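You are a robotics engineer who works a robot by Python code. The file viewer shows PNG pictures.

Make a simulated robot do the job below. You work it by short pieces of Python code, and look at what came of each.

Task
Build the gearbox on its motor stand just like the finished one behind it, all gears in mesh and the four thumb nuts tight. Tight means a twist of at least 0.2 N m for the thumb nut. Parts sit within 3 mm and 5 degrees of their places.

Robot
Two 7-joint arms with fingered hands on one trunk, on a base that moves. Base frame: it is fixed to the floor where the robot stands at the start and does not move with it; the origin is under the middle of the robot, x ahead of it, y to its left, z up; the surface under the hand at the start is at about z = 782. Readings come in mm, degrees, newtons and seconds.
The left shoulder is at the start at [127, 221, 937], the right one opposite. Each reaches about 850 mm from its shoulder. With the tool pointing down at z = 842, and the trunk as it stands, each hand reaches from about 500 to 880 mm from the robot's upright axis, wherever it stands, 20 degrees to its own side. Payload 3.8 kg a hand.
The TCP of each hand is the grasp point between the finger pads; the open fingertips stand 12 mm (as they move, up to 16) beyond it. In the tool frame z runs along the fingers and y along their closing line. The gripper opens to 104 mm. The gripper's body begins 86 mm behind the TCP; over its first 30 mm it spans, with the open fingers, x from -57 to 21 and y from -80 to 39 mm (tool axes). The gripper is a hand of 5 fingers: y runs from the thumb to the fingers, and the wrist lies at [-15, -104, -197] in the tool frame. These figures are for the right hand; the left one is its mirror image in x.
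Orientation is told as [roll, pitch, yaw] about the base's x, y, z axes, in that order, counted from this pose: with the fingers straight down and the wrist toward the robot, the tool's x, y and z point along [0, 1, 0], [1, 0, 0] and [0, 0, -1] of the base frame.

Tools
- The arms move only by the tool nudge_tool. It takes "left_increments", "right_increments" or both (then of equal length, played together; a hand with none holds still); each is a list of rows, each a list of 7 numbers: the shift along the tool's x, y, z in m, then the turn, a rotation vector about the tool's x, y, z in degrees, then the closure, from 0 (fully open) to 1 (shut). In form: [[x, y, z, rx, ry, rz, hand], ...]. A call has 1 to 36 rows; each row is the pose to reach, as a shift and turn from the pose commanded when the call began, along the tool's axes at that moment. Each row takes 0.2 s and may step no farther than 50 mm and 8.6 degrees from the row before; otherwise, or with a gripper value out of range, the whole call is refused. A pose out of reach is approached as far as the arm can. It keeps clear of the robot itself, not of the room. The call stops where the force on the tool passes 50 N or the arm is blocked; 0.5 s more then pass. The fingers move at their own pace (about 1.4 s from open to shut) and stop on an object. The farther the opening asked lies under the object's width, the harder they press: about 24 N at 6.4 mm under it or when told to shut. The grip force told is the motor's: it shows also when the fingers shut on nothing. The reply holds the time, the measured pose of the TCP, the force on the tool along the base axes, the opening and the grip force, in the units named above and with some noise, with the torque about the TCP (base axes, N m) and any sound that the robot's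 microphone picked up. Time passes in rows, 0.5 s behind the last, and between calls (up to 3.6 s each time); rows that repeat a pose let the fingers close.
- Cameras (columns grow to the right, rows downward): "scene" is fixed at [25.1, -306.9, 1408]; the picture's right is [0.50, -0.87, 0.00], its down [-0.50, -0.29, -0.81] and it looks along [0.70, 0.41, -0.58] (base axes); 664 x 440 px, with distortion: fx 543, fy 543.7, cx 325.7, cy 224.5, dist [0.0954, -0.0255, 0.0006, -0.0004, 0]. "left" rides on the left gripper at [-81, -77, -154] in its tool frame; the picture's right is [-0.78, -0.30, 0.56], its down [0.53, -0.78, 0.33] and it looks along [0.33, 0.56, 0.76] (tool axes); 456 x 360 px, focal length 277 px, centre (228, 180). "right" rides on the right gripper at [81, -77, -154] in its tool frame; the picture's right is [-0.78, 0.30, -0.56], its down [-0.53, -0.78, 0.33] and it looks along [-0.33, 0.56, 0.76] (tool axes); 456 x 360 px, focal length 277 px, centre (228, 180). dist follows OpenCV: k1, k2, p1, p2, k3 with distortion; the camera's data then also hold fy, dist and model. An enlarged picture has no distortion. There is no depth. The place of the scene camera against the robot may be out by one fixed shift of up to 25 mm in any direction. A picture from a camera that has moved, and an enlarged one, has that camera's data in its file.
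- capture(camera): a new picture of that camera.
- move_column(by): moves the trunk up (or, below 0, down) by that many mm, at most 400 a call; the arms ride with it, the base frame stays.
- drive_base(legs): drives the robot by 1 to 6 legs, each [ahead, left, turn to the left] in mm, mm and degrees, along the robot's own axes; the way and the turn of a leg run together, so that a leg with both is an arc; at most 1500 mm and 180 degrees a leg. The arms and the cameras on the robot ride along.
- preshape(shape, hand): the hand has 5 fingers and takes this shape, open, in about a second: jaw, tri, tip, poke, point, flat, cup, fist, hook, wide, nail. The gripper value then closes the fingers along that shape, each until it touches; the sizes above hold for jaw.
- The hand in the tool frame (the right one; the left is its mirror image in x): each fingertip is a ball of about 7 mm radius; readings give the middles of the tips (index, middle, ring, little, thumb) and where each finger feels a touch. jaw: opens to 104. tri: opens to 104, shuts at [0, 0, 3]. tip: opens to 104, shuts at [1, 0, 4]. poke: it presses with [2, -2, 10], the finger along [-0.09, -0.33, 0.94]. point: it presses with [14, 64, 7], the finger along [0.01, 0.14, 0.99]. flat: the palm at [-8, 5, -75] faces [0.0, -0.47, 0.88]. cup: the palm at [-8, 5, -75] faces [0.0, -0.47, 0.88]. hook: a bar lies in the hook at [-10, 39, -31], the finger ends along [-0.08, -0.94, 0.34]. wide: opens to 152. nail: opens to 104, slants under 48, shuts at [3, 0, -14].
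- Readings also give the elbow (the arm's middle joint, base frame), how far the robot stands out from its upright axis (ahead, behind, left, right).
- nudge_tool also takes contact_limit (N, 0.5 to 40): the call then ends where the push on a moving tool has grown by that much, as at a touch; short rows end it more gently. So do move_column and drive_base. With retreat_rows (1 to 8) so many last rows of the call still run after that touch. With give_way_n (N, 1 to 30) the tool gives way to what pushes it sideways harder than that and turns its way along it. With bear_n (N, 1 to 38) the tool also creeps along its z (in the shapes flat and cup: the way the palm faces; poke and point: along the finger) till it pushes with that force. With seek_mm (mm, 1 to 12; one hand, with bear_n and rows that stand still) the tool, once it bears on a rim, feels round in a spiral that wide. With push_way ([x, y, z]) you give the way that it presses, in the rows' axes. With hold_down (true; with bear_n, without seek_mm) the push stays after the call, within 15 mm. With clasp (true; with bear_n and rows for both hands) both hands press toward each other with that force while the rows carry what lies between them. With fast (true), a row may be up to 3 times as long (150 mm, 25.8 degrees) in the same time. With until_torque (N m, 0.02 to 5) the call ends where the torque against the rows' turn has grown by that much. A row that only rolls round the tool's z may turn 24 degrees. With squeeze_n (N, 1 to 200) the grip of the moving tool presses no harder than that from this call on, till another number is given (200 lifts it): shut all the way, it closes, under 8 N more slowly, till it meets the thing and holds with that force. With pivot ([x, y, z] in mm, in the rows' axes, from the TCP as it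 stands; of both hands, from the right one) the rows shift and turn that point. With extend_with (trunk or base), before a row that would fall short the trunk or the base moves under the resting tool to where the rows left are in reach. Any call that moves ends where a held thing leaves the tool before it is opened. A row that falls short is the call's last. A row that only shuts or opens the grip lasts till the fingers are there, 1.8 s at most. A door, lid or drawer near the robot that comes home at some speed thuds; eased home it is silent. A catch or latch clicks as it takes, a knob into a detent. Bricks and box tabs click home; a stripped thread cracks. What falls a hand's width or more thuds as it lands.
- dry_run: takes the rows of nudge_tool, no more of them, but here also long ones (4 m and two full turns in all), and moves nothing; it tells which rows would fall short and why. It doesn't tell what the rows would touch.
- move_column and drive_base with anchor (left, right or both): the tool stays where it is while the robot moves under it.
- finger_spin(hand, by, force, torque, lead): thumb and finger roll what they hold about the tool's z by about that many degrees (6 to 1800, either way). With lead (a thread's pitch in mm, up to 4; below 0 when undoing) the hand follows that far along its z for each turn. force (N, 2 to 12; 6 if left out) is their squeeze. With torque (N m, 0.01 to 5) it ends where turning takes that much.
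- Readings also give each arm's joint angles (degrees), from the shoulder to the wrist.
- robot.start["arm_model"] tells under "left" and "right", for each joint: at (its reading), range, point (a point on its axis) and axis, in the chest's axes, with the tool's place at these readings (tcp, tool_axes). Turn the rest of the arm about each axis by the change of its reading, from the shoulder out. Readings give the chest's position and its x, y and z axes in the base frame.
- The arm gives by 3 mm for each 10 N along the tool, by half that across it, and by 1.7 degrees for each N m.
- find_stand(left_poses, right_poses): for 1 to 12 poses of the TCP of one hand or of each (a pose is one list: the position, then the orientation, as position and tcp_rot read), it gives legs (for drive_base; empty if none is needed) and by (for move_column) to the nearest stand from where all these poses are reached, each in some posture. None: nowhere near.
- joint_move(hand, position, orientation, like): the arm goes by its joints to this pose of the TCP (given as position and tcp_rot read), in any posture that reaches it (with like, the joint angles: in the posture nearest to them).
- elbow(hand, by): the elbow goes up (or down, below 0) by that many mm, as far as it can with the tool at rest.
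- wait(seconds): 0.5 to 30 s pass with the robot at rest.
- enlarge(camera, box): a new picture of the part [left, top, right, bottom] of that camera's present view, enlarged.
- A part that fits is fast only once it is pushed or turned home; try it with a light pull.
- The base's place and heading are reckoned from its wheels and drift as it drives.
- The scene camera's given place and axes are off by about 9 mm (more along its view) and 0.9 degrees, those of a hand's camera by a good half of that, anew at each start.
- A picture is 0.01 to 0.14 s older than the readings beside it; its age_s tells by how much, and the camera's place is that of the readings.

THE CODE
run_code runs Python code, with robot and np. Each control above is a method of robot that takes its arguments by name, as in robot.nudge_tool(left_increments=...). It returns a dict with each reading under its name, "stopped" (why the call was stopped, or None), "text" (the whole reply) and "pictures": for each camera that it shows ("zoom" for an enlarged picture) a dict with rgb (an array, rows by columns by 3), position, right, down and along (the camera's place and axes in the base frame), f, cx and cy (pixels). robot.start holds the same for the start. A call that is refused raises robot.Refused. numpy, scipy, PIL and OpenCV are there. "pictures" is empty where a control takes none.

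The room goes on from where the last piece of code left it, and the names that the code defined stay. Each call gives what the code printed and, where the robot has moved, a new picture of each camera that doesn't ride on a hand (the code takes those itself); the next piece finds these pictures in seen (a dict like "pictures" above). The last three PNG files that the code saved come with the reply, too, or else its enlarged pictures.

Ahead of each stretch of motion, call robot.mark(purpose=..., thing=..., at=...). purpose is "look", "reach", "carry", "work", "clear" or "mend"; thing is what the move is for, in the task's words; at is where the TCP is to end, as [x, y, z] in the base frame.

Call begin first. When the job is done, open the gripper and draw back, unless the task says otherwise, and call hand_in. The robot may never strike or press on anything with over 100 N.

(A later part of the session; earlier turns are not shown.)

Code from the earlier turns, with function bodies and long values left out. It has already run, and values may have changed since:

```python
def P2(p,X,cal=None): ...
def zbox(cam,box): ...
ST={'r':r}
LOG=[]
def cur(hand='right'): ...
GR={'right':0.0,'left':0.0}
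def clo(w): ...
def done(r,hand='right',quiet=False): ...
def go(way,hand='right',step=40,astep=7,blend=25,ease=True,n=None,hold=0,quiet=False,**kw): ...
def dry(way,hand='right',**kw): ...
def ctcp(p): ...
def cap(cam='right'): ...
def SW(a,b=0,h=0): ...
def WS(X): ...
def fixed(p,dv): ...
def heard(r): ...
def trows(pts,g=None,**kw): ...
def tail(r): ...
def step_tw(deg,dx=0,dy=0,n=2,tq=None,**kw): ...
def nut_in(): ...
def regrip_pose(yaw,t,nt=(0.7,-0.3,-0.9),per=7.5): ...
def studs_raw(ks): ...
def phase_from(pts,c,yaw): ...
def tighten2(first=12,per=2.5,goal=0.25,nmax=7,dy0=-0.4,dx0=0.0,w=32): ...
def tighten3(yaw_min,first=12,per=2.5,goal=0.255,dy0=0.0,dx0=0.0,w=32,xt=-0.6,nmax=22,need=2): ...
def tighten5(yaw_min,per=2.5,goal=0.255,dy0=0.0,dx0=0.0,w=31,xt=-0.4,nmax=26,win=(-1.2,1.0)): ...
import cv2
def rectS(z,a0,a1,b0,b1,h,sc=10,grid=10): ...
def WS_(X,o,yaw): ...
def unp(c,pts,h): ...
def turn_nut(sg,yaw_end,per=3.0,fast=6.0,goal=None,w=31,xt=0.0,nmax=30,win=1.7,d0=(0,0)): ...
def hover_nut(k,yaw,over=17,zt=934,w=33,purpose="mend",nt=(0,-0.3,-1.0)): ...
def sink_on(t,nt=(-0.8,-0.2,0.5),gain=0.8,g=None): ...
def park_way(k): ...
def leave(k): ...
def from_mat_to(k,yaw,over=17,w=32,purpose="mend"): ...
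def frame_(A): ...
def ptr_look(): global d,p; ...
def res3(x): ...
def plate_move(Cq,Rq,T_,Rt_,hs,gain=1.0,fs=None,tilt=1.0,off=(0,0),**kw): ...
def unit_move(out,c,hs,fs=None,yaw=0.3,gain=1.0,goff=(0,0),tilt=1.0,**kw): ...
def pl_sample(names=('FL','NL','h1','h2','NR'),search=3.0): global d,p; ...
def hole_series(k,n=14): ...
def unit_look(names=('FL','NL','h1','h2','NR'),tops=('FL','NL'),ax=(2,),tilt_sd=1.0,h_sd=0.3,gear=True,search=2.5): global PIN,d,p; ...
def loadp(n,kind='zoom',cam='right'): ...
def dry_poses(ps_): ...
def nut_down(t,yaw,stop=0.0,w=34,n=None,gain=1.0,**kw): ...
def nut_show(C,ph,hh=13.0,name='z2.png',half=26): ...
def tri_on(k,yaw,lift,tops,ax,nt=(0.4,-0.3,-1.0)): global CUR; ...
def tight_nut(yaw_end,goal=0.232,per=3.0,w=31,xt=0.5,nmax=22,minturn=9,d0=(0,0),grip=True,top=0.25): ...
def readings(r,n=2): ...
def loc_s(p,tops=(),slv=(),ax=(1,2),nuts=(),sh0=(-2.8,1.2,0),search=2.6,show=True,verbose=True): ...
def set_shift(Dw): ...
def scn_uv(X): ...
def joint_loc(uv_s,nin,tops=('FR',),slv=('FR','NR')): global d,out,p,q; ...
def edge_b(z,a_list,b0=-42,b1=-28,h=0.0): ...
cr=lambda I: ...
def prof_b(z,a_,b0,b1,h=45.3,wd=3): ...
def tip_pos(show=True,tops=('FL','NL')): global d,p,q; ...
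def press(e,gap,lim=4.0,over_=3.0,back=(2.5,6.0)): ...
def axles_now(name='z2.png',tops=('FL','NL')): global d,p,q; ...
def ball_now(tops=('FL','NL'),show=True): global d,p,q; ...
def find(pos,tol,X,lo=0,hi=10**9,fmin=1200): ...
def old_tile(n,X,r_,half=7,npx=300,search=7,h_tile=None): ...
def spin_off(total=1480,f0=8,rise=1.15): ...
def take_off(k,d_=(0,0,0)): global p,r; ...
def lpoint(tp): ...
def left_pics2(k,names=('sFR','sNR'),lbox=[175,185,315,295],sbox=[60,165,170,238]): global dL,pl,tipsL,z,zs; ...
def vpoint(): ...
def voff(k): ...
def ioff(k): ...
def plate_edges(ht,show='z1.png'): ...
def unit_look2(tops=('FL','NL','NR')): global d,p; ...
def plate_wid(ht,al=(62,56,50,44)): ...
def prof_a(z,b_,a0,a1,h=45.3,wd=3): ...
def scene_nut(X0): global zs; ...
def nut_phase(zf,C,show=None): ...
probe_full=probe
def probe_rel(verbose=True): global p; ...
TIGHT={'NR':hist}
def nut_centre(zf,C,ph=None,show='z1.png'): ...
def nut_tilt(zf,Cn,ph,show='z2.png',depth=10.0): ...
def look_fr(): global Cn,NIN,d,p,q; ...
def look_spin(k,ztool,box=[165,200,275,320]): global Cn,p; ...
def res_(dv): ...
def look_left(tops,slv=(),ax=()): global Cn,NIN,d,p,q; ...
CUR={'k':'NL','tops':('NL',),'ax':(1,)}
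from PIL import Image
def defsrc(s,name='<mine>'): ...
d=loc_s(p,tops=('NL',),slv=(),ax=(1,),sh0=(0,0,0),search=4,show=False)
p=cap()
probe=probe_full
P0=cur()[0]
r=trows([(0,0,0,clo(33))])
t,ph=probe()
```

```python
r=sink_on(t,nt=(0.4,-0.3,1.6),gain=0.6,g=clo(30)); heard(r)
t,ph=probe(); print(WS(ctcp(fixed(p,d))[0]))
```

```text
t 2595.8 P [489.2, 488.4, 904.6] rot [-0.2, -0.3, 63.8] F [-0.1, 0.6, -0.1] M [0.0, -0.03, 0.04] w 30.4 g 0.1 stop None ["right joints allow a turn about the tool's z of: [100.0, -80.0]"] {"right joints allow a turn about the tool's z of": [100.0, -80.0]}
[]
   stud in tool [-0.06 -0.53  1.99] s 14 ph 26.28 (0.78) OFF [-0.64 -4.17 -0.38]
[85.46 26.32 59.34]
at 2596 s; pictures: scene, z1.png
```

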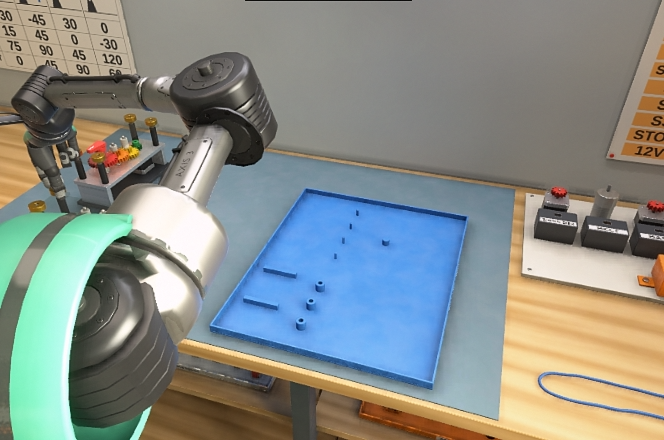

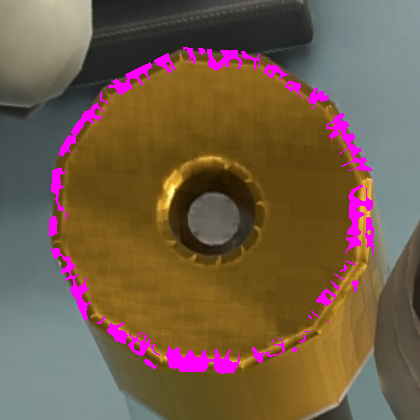

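```python
CUR['t']=np.array(t); probe=probe_rel
robot.mark(purpose="work",thing="tighten far-left thumb nut",at=[float(x) for x in cur()[0]])
n0=len(LOG)
h=tight_nut(24,goal=0.245,minturn=12,top=0.28); TIGHT['FL']=h
print([l for x in LOG[n0:] for l in x['text'].split('\n') if 'heard' in l])
```

```text
yaw 63.8 Mz 0.01 F_tool [-0.04 -0.54  0.3 ] g 17.1 tips [[9.4, 13.8, 3.7], [-8.6, 13.3, 3.4], [-1.3, -16.8, 2.6]] touch [[6.6, 10.1, 4.8], [-7.3, 8.8, 3.7], None, None, [-0.1, -12.3, 2.6]]
   stud in tool [-0.08 -0.22  1.99] s 16 ph 25.90 (0.71)
   yaw 59.1 Mz 0.05 F_tool [2.04 0.88 0.1 ] g 23.9 tips [[8.7, 12.7, 4.1], [-8.6, 13.3, 3.4], [-1.7, -17.3, 3.3]] touch [[6.7, 8.7, 3.7], [-6.9, 9.1, 3.0], None, None, [0.4, -12.5, 3.5]]
   stud in tool [ 0.23 -0.12  1.99] s 16 ph 26.00 (0.73)
   Mz [0.05] -> (0.05, -0.1, 2.0)
   yaw 54.8 Mz 0.12 F_tool [ 2.46 -0.15 -0.51] g 23.9 tips [[10.1, 13.5, 3.7], [-8.6, 13.3, 3.4], [-1.5, -16.0, 2.1]] touch [[9.3, 9.7, 4.2], [-7.8, 9.2, 3.6], None, None, [-0.3, -12.1, 1.5]]
   stud in tool [0.88 0.28 1.99] s 18 ph 25.44 (0.73)
   Mz [0.12] -> (0.119, 0.5, 2.5)
   yaw 51.8 Mz 0.18 F_tool [ 2.4  -1.    0.19] g 24.2 tips [[9.1, 13.1, 3.9], [-10.1, 13.0, 2.6], [-3.3, -16.7, 2.1]] touch [[8.3, 9.7, 4.0], [-7.8, 9.3, 2.8], None, None, [-0.9, -12.3, 2.5]]
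   stud in tool [0.5  0.25 1.99] s 18 ph 24.13 (0.72)
   Mz [0.18] -> (0.179, 1.8, 2.4)
   yaw 48.6 Mz 0.17 F_tool [2.85 0.82 0.29] g 24.1 tips [[9.1, 13.1, 3.9], [-10.1, 13.0, 2.6], [-1.7, -16.6, 1.9]] touch [[6.8, 10.3, 4.0], [-7.4, 8.3, 1.9], None, None, [-0.4, -12.1, 2.4]]
   stud in tool [0.44 0.29 1.99] s 18 ph 20.57 (0.77)
   Mz [0.17] -> (0.17, 5.3, 2.9)
   yaw 46.0 Mz 0.24 F_tool [ 2.86 -1.79 -0.01] g 23.6 tips [[9.1, 13.1, 3.9], [-10.1, 13.0, 2.6], [-1.7, -16.6, 1.9]] touch [[6.9, 9.7, 4.2], [-8.4, 9.0, 2.8], None, None, [0.2, -12.1, 3.4]]
   stud in tool [0.77 0.13 1.99] s 18 ph 17.86 (0.72)
   Mz [0.24 0.21 0.2 ] -> (0.215, 8.0, 2.6)
   yaw 42.9 Mz 0.24 F_tool [ 0.39 -1.15  0.9 ] g 23.9 tips [[8.3, 13.9, 4.3], [-10.1, 13.0, 2.6], [-0.8, -17.2, 2.9]] touch [[6.9, 9.7, 4.3], [-6.7, 8.2, 2.5], None, None, [0.9, -12.5, 3.4]]
   stud in tool [1.09 0.02 1.99] s 17 ph 13.13 (0.75)
   Mz [0.24 0.26 0.24] -> (0.246, 12.8, -0.1)
END 0.246 done 
t 2605.7 P [489.0, 487.9, 903.7] rot [-0.1, -0.1, 42.8] F [1.3, 0.4, -0.2] M [-0.03, 0.0, -0.02] w 30.9 g 0.1 stop None ["right joints allow a turn about the tool's z of: [80.0, -100.0]"] {'right_mean force': [-0.22, -0.18, -0.35], "right joints allow a turn about the tool's z of": [80.0, -100.0]}
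['right_mean force: [-0.22, -0.18, -0.35]']
   stud in tool [ 1.62 -0.19  1.99] s 17 ph 14.06 (0.77)
after opening turned 11.834541316872595
[(0.05, -0.1, 2.0), (0.119, 0.5, 2.5), (0.179, 1.8, 2.4), (0.17, 5.3, 2.9), (0.215, 8.0, 2.6), (0.246, 12.8, -0.1)] final ph 14.063876776475276
[]
at 2606 s; pictures: scene, z1.png
```

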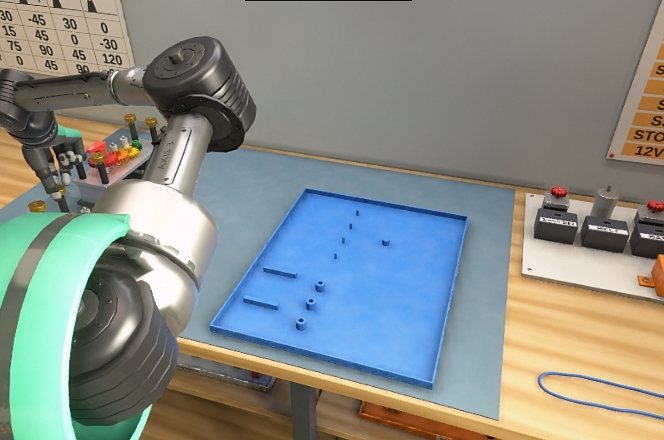

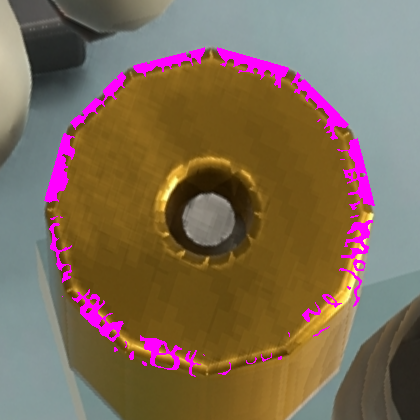

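```python
last=-10
for l in LOG:
    if 'right_moment' in l and abs(l['right_moment'][2])>0.135 and 895<l['right_position'][2]<912 and l['clock']<2150:
        if l['clock']-last>15: print('--',l['right_position'],WS(np.array(l['right_position'])).round(0))
        last=l['clock']; print('   ',l['clock'],l['right_tcp_rot'][2],l['right_moment'][2],l.get('right_shape'))
```

```text
-- [487.1, 484.3, 902.0] [78. 21. 56.]
    685.8 42.6 0.29 tri
    686.8 42.4 0.25 tri
-- [433.4, 474.0, 903.4] [ 83. -33.  58.]
    787.3 5.4 0.15 tri
    795.0 -19.5 0.16 tri
    796.0 -19.6 0.16 tri
    797.2 -27.4 0.21 tri
    798.2 -32.6 0.22 tri
    807.9 -25.7 0.22 tri
    819.6 1.8 0.19 tri
    820.3 -0.5 0.26 tri
-- [490.7, 311.5, 901.1] [-89. -23.  55.]
    905.3 -62.9 0.19 tri
    905.9 -65.3 0.2 tri
    906.7 -67.9 0.19 tri
    907.2 -70.4 0.22 tri
-- [490.8, 311.2, 902.4] [-89. -23.  57.]
    926.4 -61.9 0.16 tri
    927.9 -66.8 0.14 tri
    928.5 -69.1 0.18 tri
    929.4 -71.8 0.21 tri
    930.1 -74.2 0.23 tri
    937.9 -50.4 0.21 tri
    938.6 -53.4 0.18 tri
    939.2 -56.4 0.24 tri
    939.8 -59.0 0.24 tri
    950.6 -62.8 -0.18 tri
    951.3 -60.0 -0.2 tri
    952.0 -57.0 -0.18 tri
    952.8 -53.8 -0.21 tri
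    965.0 8.7 -0.23 tri
    965.7 11.8 -0.24 tri
    966.4 17.6 -0.18 tri
    975.3 40.7 -0.15 tri
    976.0 43.9 -0.21 tri
    977.7 50.1 -0.21 tri
-- [489.3, 489.8, 902.4] [83. 25. 57.]
    1657.6 51.5 0.19 tri
    1659.4 48.9 0.24 tri
    1660.0 48.9 0.25 tri
    1660.6 48.9 0.27 tri
-- [487.1, 489.6, 902.9] [83. 23. 57.]
    1975.1 53.1 -0.15 tri
    1976.9 57.1 -0.18 tri
at 2606 s; pictures: none, as the robot has not moved
```

```python
for t0,t1 in ((1650,1665),(1968,1995),(934,985)):
    print('==')
    for l in LOG:
        if t0<l.get('clock',0)<t1: print(l['clock'],l['right_position'],l['right_tcp_rot'][2],l['right_moment'][2],l['right_force'],l['right_gripper_width'],l.get('right_shape'),(l['stopped'] or '')[:60])
print(TIGHT)
```

```text
==
1653.4 [487.0, 490.0, 902.6] 60.2 0.09 [-4.1, 1.5, 0.8] 13.7 tri 
1655.5 [487.3, 490.2, 902.5] 55.6 0.04 [-5.4, 1.1, -0.3] 13.9 tri 
1657.6 [489.3, 489.8, 902.4] 51.5 0.19 [-4.4, -0.5, 0.5] 13.4 tri 
1659.4 [488.8, 489.5, 902.3] 48.9 0.24 [-4.9, 1.8, 0.0] 13.1 tri 
1660.0 [488.9, 489.4, 902.3] 48.9 0.25 [-3.7, 2.0, 0.6] 13.1 tri 
1660.6 [488.9, 489.4, 902.3] 48.9 0.27 [-4.0, 1.7, -0.2] 13.1 tri 
1664.1 [487.2, 489.2, 902.2] 49.1 -0.01 [0.2, -0.6, 0.1] 32.6 tri 
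==
1969.5 [488.3, 490.0, 902.9] 44.2 -0.04 [-0.7, -0.9, -0.3] 15.4 tri 
1971.3 [487.2, 489.3, 902.8] 47.4 -0.06 [-0.2, -1.3, -0.8] 14.1 tri 
1973.3 [487.1, 489.7, 902.9] 50.3 -0.07 [-0.6, -2.8, -0.4] 13.8 tri 
1975.1 [487.1, 489.6, 902.9] 53.1 -0.15 [-1.8, -1.9, 0.4] 13.9 tri 
1976.9 [487.3, 489.4, 902.8] 57.1 -0.18 [-0.8, -4.0, -0.2] 13.8 tri 
1978.8 [487.5, 488.2, 902.7] 60.0 -0.11 [1.3, -1.6, 1.1] 13.6 tri 
1980.7 [488.3, 489.5, 903.8] 64.3 -0.11 [0.6, -1.3, -0.1] 14.0 tri 
1983.3 [487.9, 489.2, 903.5] 64.5 -0.02 [-0.4, 0.0, 0.1] 31.5 tri 
1986.9 [488.2, 488.8, 913.3] 64.5 0.0 [0.6, 0.2, 0.0] 31.2 tri 
1987.9 [488.2, 488.9, 913.1] 64.5 -0.06 [-0.1, 0.1, 0.0] 97.6 tip 
1990.1 [488.2, 488.9, 913.1] 64.5 0.03 [-1.0, -0.7, 0.5] 30.7 tip 
1992.6 [489.1, 489.9, 902.5] 64.5 0.01 [-0.5, 0.6, -0.6] 32.2 tip 
==
935.3 [490.4, 310.8, 902.6] -38.6 -0.04 [0.7, -0.8, 0.3] 13.7 tri 
936.4 [489.9, 310.5, 901.6] -43.2 0.04 [-1.4, -1.4, 0.9] 13.0 tri 
937.1 [489.9, 310.7, 901.9] -47.5 0.12 [-0.7, -1.1, -0.5] 12.3 tri 
937.9 [489.9, 311.0, 901.9] -50.4 0.21 [1.0, 1.7, 0.4] 13.0 tri 
938.6 [489.5, 310.7, 901.7] -53.4 0.18 [-1.1, -1.9, 0.6] 12.3 tri 
939.2 [489.8, 310.3, 902.0] -56.4 0.24 [-2.8, -3.5, 0.8] 12.4 tri 
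939.8 [489.6, 310.2, 902.1] -59.0 0.24 [-2.6, -2.9, 0.6] 12.5 tri 
940.8 [493.9, 303.8, 901.7] -62.1 0.03 [-1.3, -11.8, -0.9] 4.6 tri stopped in row 2 (right hand): the held thing left the tool;
943.5 [495.6, 302.8, 899.3] -62.3 0.01 [-0.8, 1.0, 0.2] 33.8 tri 
945.0 [485.3, 314.3, 902.0] -77.8 0.01 [-0.2, -0.8, -0.5] 30.4 tri 
945.6 [488.3, 312.3, 903.0] -77.8 0.0 [-0.6, 0.0, -0.6] 30.4 tri 
947.3 [488.2, 311.8, 902.8] -77.7 0.03 [-0.3, 0.4, 0.7] 14.4 tri 
948.3 [487.0, 311.2, 902.4] -73.1 -0.04 [-1.2, -0.2, -0.4] 14.9 tri 
949.1 [486.5, 311.0, 902.4] -68.6 -0.08 [-3.0, 0.2, 0.0] 14.9 tri 
949.9 [486.3, 310.9, 903.0] -65.6 -0.13 [-2.9, 2.0, -0.4] 13.4 tri 
950.6 [486.2, 310.8, 903.1] -62.8 -0.18 [-1.3, 0.2, 0.3] 13.3 tri 
951.3 [486.6, 310.8, 903.2] -60.0 -0.2 [-1.4, 1.6, -0.2] 13.3 tri 
952.0 [487.6, 311.6, 902.8] -57.0 -0.18 [0.1, -0.2, -0.3] 13.2 tri 
952.8 [488.0, 312.1, 902.7] -53.8 -0.21 [3.2, 4.6, 0.3] 13.1 tri 
953.7 [487.5, 312.1, 903.9] -47.8 -0.11 [3.6, 5.8, -1.0] 13.2 tri 
954.3 [487.4, 312.6, 903.9] -41.7 -0.11 [4.1, 6.4, -0.9] 13.2 tri 
954.9 [487.3, 314.1, 902.7] -35.4 -0.09 [4.2, 8.0, 0.4] 13.2 tri 
956.9 [487.4, 312.5, 903.4] -35.5 -0.02 [0.4, -0.9, 0.5] 31.5 tri 
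959.1 [436.1, 471.6, 916.8] -3.5 -0.04 [-0.6, -0.2, -0.6] 33.0 tri 
960.6 [436.0, 473.6, 902.4] -3.5 -0.01 [0.5, 0.8, 0.4] 33.0 tri 
962.6 [436.4, 473.8, 903.3] -3.5 -0.02 [0.9, -0.2, 0.0] 16.7 tri 
963.7 [436.5, 473.6, 903.5] 1.6 -0.09 [0.1, -0.1, -0.1] 14.9 tri 
964.4 [436.3, 473.1, 903.5] 6.0 -0.11 [-0.6, 1.6, -0.8] 14.3 tri 
965.0 [436.5, 473.3, 903.5] 8.7 -0.23 [-0.3, 0.6, 0.0] 14.3 tri 
965.7 [436.5, 473.2, 903.5] 11.8 -0.24 [-1.7, 0.5, 0.3] 14.3 tri 
966.4 [436.2, 473.6, 903.6] 17.6 -0.18 [-1.3, 1.5, -0.8] 14.1 tri 
967.2 [435.0, 474.5, 903.0] 24.0 -0.11 [-2.9, 4.8, -0.4] 13.7 tri 
969.1 [435.3, 473.5, 903.5] 23.9 0.02 [0.4, -0.3, -0.2] 30.2 tri 
970.3 [488.4, 488.7, 920.2] 31.5 0.0 [0.7, 0.3, -0.3] 31.4 tri 
971.6 [486.3, 488.9, 902.0] 31.4 0.01 [0.0, 0.3, 0.1] 31.4 tri 
973.3 [486.1, 488.6, 902.0] 31.4 0.0 [0.1, 0.0, 0.0] 15.0 tri 
974.4 [486.0, 488.5, 901.8] 36.8 -0.08 [-0.8, 1.3, 1.4] 14.6 tri 
975.3 [485.2, 487.6, 901.8] 40.7 -0.15 [-2.1, -0.7, 1.5] 13.1 tri 
976.0 [485.3, 487.9, 901.8] 43.9 -0.21 [-3.1, -1.3, 1.0] 13.0 tri 
976.9 [484.5, 489.5, 902.3] 47.1 -0.08 [-4.0, 0.1, 1.4] 13.6 tri 
977.7 [484.6, 489.5, 902.3] 50.1 -0.21 [-5.6, 0.8, 0.0] 13.4 tri 
978.4 [483.5, 488.7, 901.8] 55.9 -0.12 [-6.7, 1.8, 0.2] 13.5 tri 
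979.3 [484.3, 489.7, 902.4] 62.0 0.08 [-7.4, 1.3, 0.2] 13.6 tri 
981.6 [484.2, 490.2, 902.0] 62.1 0.0 [-0.3, 0.0, 1.0] 31.7 tri 
982.6 [491.7, 487.9, 910.5] 50.0 -0.02 [0.1, -0.2, -1.4] 31.4 tri 
983.5 [491.6, 488.0, 910.5] 50.1 -0.02 [-0.4, -0.2, 1.0] 98.4 tip 
{'NR': [(0.069, 0.2, -0.0), (0.099, 0.4, 1.7), (0.089, 0.9, 1.7), (0.139, 1.4, 1.0), (0.188, 2.8, -1.8), (0.221, 8.9, -2.7), (0.236, 11.4, -3.5), (0.257, 13.7, -4.9)], 'FR': [(-0.059, -0.2, -1.0), (-0.01, -0.6, 0.6), (0.07, -0.1, 2.5), (0.161, 0.8, 3.4), (0.218, 5.6, 4.6), (0.234, 7.5, 3.3), (0.229, 10.2, 4.8), (0.267, 11.2, 4.1), (0.243, 12.4, 2.8), (0.271, 14.4, 4.7)], 'NL2': [(0.06, 0.0, -0.3), (0.142, 0.7, 2.1), (0.247, 4.2, 2.4), (0.258, 6.7, 0.4), (0.12, 9.5, -4.7)], 'FL': [(0.05, -0.1, 2.0), (0.119, 0.5, 2.5), (0.179, 1.8, 2.4), (0.17, 5.3, 2.9), (0.215, 8.0, 2.6), (0.246, 12.8, -0.1)]}
at 2606 s; pictures: none, as the robot has not moved
```

```python
P0=cur()[0]
way=[(P0+[0,0,20],None),(P0+[0,0,55],None,clo(40)),([440,400,1005],30,0.2),([410,280,1020],22,0.0)]
dry(way)
pl=cap('left'); Image.fromarray(pl['rgb']).resize((912,720),Image.LANCZOS).save('l0.png')
```

```text
every row is in reach
right fingertips at the last pose, as now bent (base frame): [[426.0, 297.0, 1016.0], [433.0, 281.0, 1017.0], [412.0, 255.0, 1077.0], [415.0, 245.0, 1082.0], [387.0, 272.0, 1017.0]]
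at 2606 s; pictures: scene, l0.png
```

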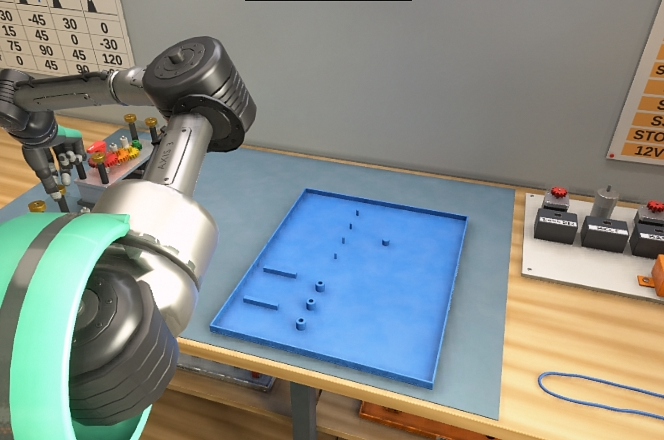

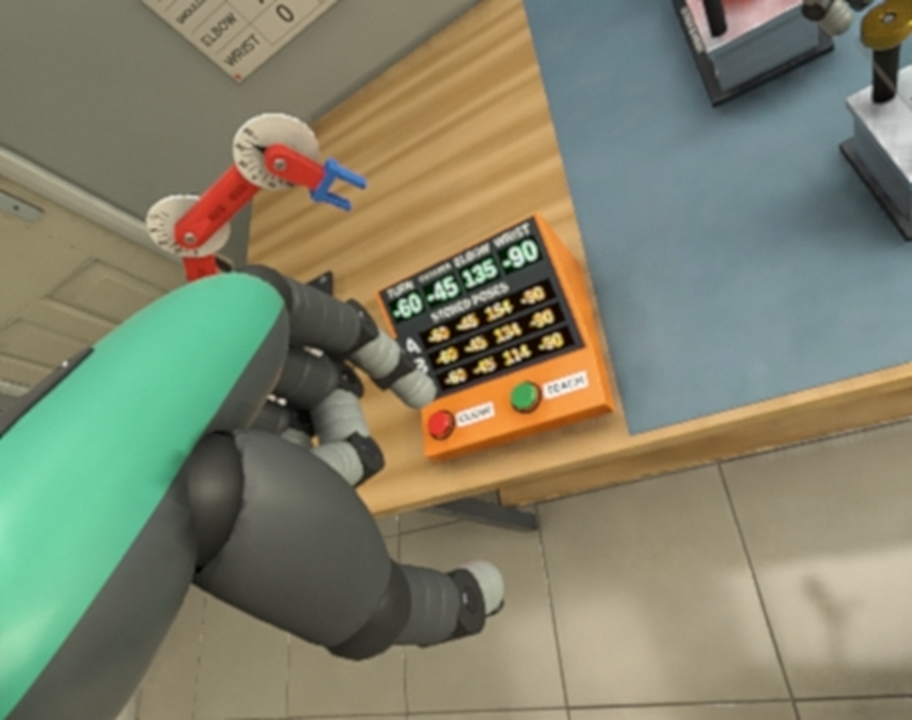

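```python
n0=len(LOG)
robot.mark(purpose="clear",thing="gearbox",at=[410.,280.,1020.])
r=go(way,step=32,blend=20); heard(r)
p=cap(); Image.fromarray(p['rgb']).resize((912,720),Image.LANCZOS).save('r0.png')
print(P2(p,SW(85,26,58)),P2(p,SW(-85,-26,58)),P2(p,SW(0,0,0)))
```

```text
t 2608.4 P [408.5, 280.7, 1019.0] rot [-0.3, 0.0, 21.4] F [0.0, -0.2, -0.6] M [0.02, -0.01, 0.0] w 98.6 g 0.0 stop None ["right joints allow a turn about the tool's z of: [120.0, -240.0]"] {"right joints allow a turn about the tool's z of": [120.0, -240.0]}
[]
[97.54 59.14] [195.28 186.91] [132.52 146.22]
at 2608 s; pictures: scene, r0.png
```

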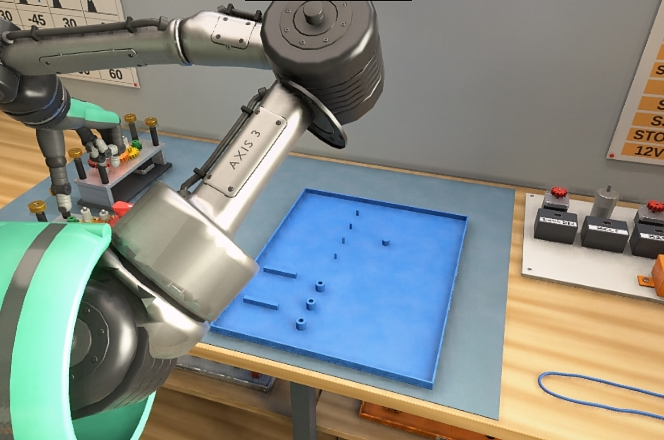

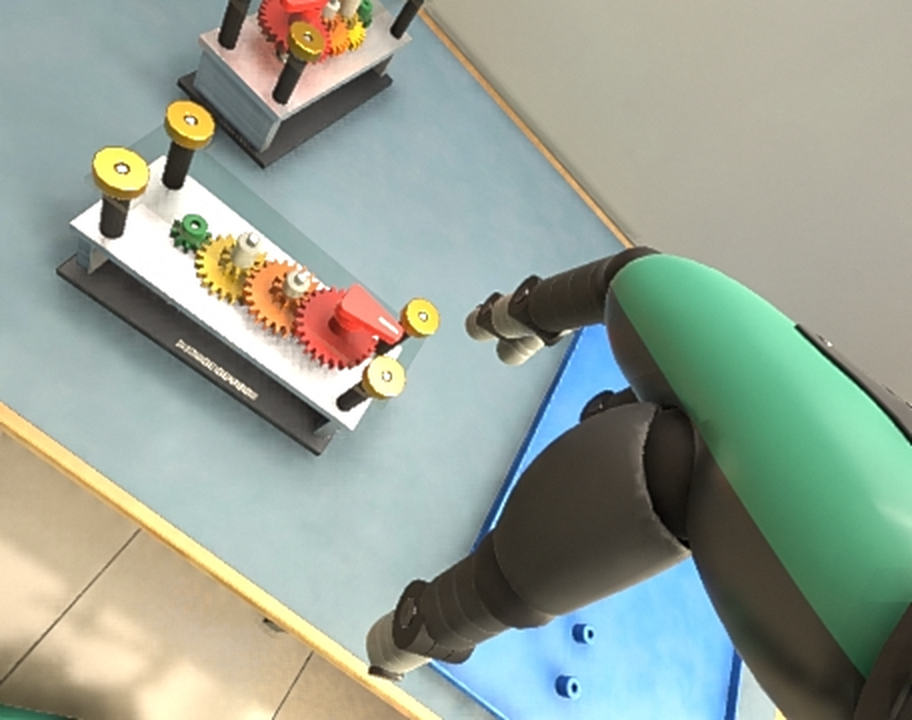

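```python
d=loc_s(p,tops=('FL','NL','FR','NR'),slv=(),ax=(1,2),sh0=(0,0,0),search=4)
for nm,box in (('z1.png',[30,40,140,150]),('z2.png',[115,120,230,215])):
    z=zbox('right',box); Image.fromarray(cv2.resize(z['rgb'],None,fx=2.4,fy=2.4,interpolation=cv2.INTER_CUBIC)).save(nm)
z=zbox('right',[80,95,190,185]); Image.fromarray(cv2.resize(z['rgb'],None,fx=2.4,fy=2.4,interpolation=cv2.INTER_CUBIC)).save('z3.png')
print([ (l['clock'],x) for l in LOG if l.get('clock',0)>2147 for x in l['text'].split('\n') if 'heard' in x])
```

```text
locate [ 0.1   0.07  0.01  1.54 -0.63  0.83] {'topFL': 0.03, 'topNL': 0.03, 'topFR': 0.02, 'topNR': 0.01, 'ax1': 0.25, 'ax2': 0.29}
[]
at 2608 s; pictures: z1.png, z2.png, z3.png
```

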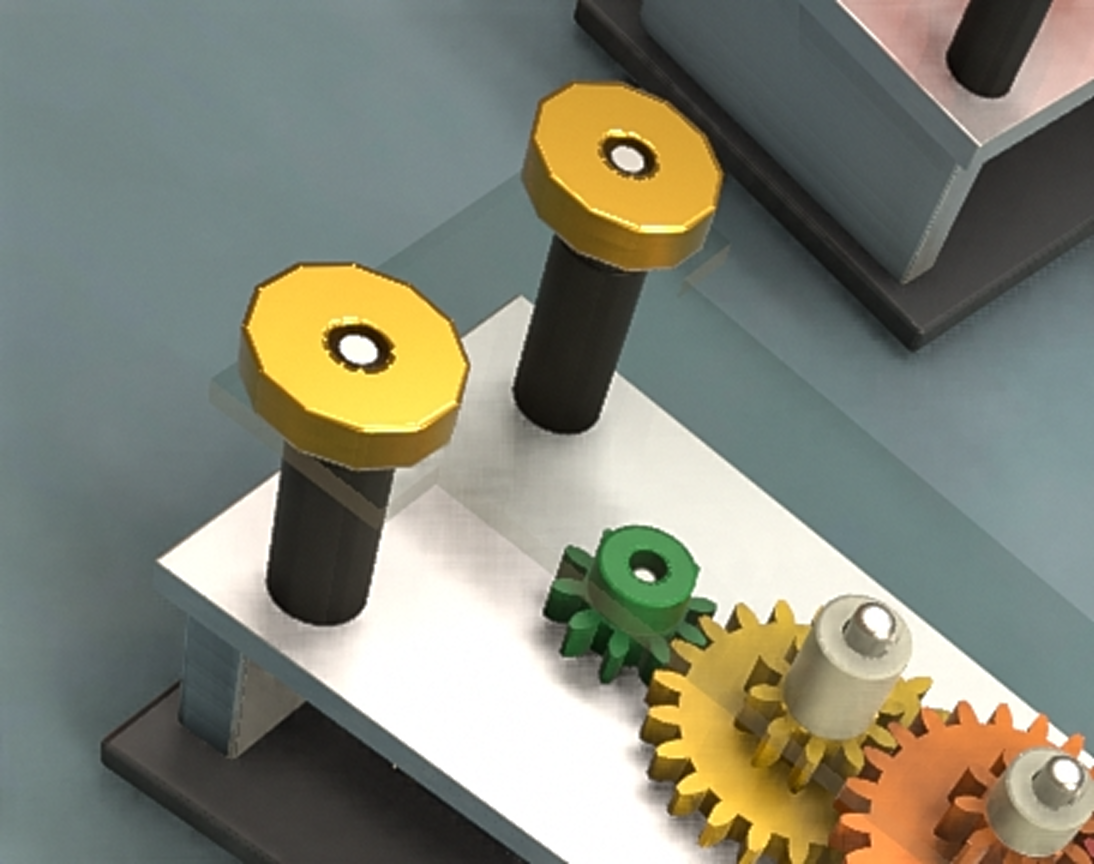

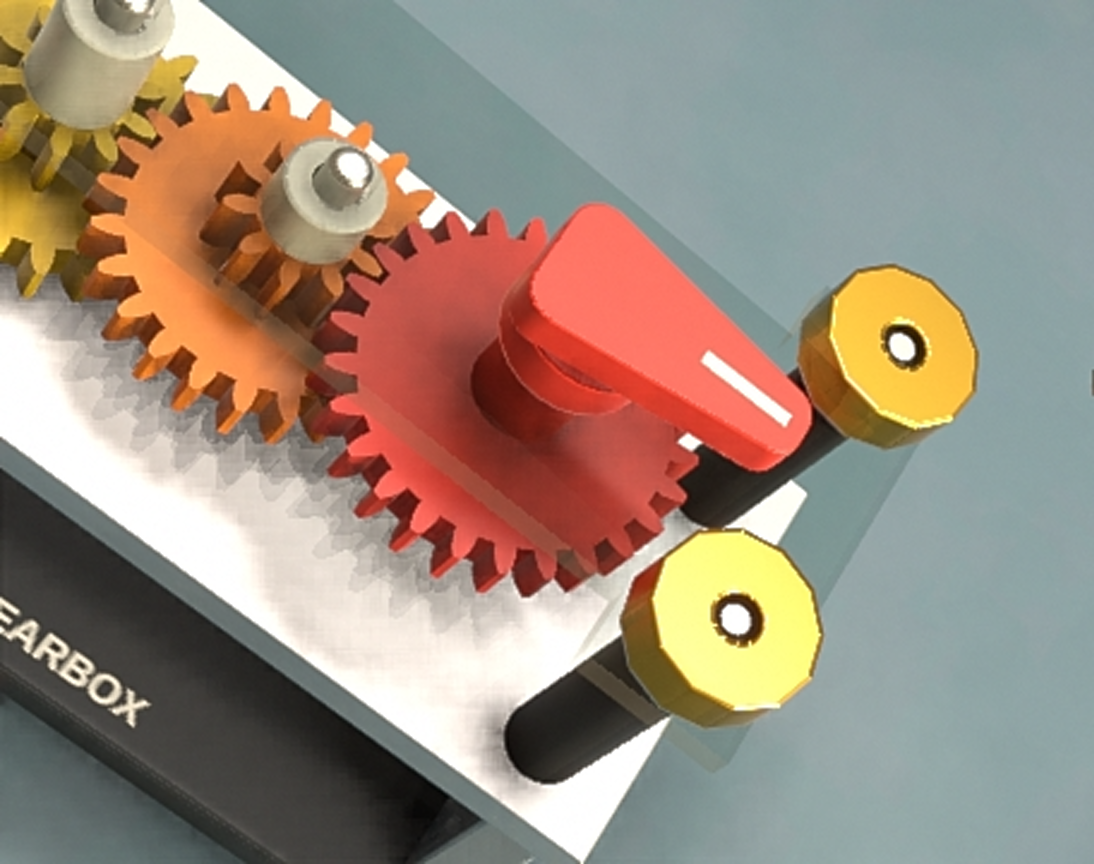

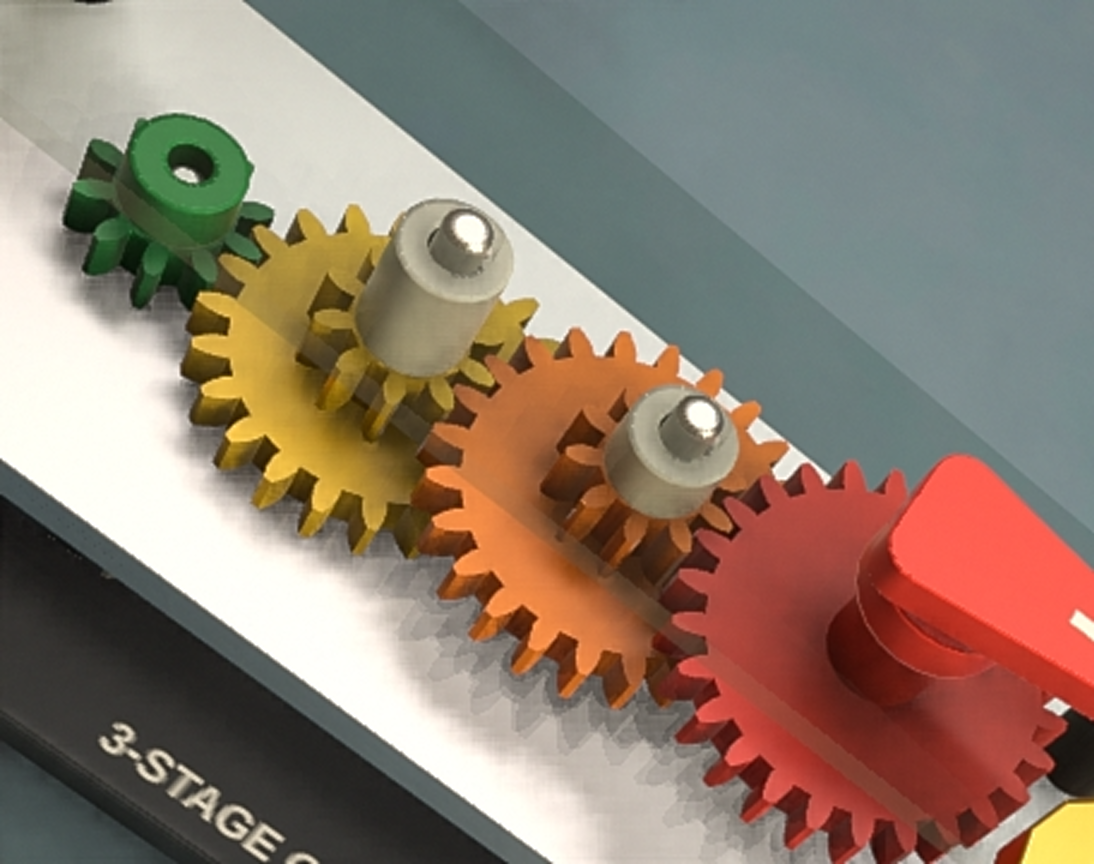

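```python
for i,l in enumerate(LOG):
    hs=[x for x in l['text'].split('\n') if 'heard' in x]
    if hs:
        pv=LOG[i-1]
        print(i,l['clock'],hs,'R',WS(np.array(l['right_position'])+[1.5,3.3,1]).round(0),'from',WS(np.array(pv['right_position'])+[1.5,3.3,1]).round(0),l.get('right_shape'),l['right_gripper_width'],'F',l['right_force'],'L',WS(np.array(l['left_position'])).round(0))
z=zbox('right',[85,0,215,90]); Image.fromarray(cv2.resize(z['rgb'],None,fx=2.4,fy=2.4,interpolation=cv2.INTER_CUBIC)).save('z1.png')
z=zbox('scene',[20,100,190,240]); Image.fromarray(cv2.resize(z['rgb'],None,fx=1.8,fy=1.8,interpolation=cv2.INTER_CUBIC)).save('z2.png')
```

```text
9 25.9 ['heard: snap'] R [50. -1. 17.] from [50. -0. 19.] tip 5.7 F [-0.4, 0.3, 9.8] L [ 260. -130.  196.]
18 45.4 ['heard: snap'] R [19. -2. 22.] from [18. -3. 36.] tip 2.0 F [1.2, -0.4, 0.7] L [ 262. -130.  196.]
26 63.2 ['heard: pop'] R [16.  0. 20.] from [17.  1. 65.] tip 17.3 F [1.0, 0.1, 3.9] L [ 260. -129.  196.]
37 78.8 ['heard: snap'] R [15. -2. 36.] from [15. -2. 44.] tip 1.7 F [1.3, -1.6, 3.0] L [ 261. -129.  195.]
44 95.1 ['heard: snap'] R [-23.   1.  20.] from [-21.  -2.  35.] tip 2.4 F [2.0, -3.6, 0.4] L [ 260. -130.  196.]
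53 114.2 ['heard: pop'] R [-16.   3.  17.] from [-18.   3.  58.] tip 8.7 F [0.3, -0.1, -0.5] L [ 261. -131.  196.]
60 121.5 ['heard: snap'] R [-18.  -1.  38.] from [-16.   0.  38.] tip 0.2 F [0.7, -0.8, 2.4] L [ 261. -131.  196.]
74 149.4 ['heard: snap'] R [-53.   1.  24.] from [-55.   1.  37.] tip 0.0 F [-0.4, -0.1, 1.4] L [ 261. -131.  196.]
98 191.2 ['heard: pop'] R [-30. -15.  48.] from [-33. -21.  50.] tip 24.6 F [0.4, 0.2, -0.6] L [ 260. -130.  195.]
102 195.8 ['heard: pop'] R [-16. -19.  55.] from [-15. -20.  60.] tip 24.6 F [-1.2, -1.0, 1.2] L [ 261. -130.  195.]
109 206.6 ['heard: snap'] R [-17.   8.  71.] from [-16.   9.  73.] tip 6.1 F [0.9, 1.4, 5.5] L [ 260. -130.  195.]
111 209.9 ['heard: snap'] R [-55.   7.  74.] from [-55.   7.  75.] tip 6.6 F [0.1, 0.0, 0.6] L [ 260. -129.  195.]
118 217.9 ['heard: pop'] R [-53.   2.  54.] from [-53.   2.  58.] tip 4.8 F [-0.2, 0.1, 0.2] L [ 260. -129.  195.]
120 221.9 ['heard: snap'] R [-53.   9.  73.] from [-52.   9.  78.] tip 6.0 F [0.1, -0.3, 1.7] L [ 260. -130.  195.]
124 226.5 ['heard: pop'] R [-53.   3.  69.] from [-53.   2.  69.] tip 28.3 F [0.6, 0.2, 0.3] L [ 260. -130.  195.]
128 233.5 ['heard: snap'] R [-53.   7.  73.] from [-54.   7.  78.] tip 8.2 F [0.4, 0.0, 2.1] L [ 260. -130.  195.]
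249 499.2 ['heard: pop'] R [-55.   1.  66.] from [-55.  -0.  68.] tip 16.2 F [-1.0, 0.6, 0.1] L [ 261. -131.  195.]
250 501.4 ['heard: snap'] R [-53.   2.  61.] from [-55.   1.  66.] tip 14.8 F [0.0, -1.1, 4.9] L [ 261. -132.  195.]
264 530.0 ['heard: snap'] R [-272.    4.   94.] from [-272.    4.   93.] tri 44.2 F [0.6, -0.3, -1.2] L [-56.  -2.  39.]
386 943.5 ['heard: pop'] R [-96. -19.  55.] from [-94. -20.  57.] tri 33.8 F [-0.8, 1.0, 0.2] L [ 314. -186.  197.]
481 1408.8 ['heard: snap'] R [-270.    2.   94.] from [-270.    2.   94.] tri 44.8 F [-0.9, -0.4, -0.7] L [-50.  -3.  38.]
531 1768.5 ['heard: pop, pop'] R [-85. -26.  57.] from [-85. -26.  60.] tip 26.4 F [-0.4, 0.3, 0.0] L [ 316. -184.  196.]
542 1835.0 ['heard: pop'] R [  6. -61.  49.] from [  7. -60.  50.] point 0.0 F [-1.7, -0.5, 7.9] L [ 315. -184.  196.]
598 2118.3 ['heard: snap'] R [-269.    5.   98.] from [-269.    5.   98.] tri 42.7 F [0.0, -0.2, -0.9] L [-51.  -1.  39.]
603 2128.4 ['heard: pop'] R [-269.    5.   98.] from [-269.    6.   98.] tri 42.4 F [0.5, -0.5, -0.9] L [-12.  -4.  53.]
611 2139.1 ['heard: snap'] R [-269.    5.   98.] from [-269.    6.   98.] tri 42.9 F [0.0, 0.1, -0.7] L [-16.  -1.  51.]
616 2146.9 ['heard: snap'] R [-269.    5.   98.] from [-269.    5.   98.] tri 42.7 F [0.4, -0.1, -0.7] L [17. -2. 51.]
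at 2608 s; pictures: z1.png, z2.png
```

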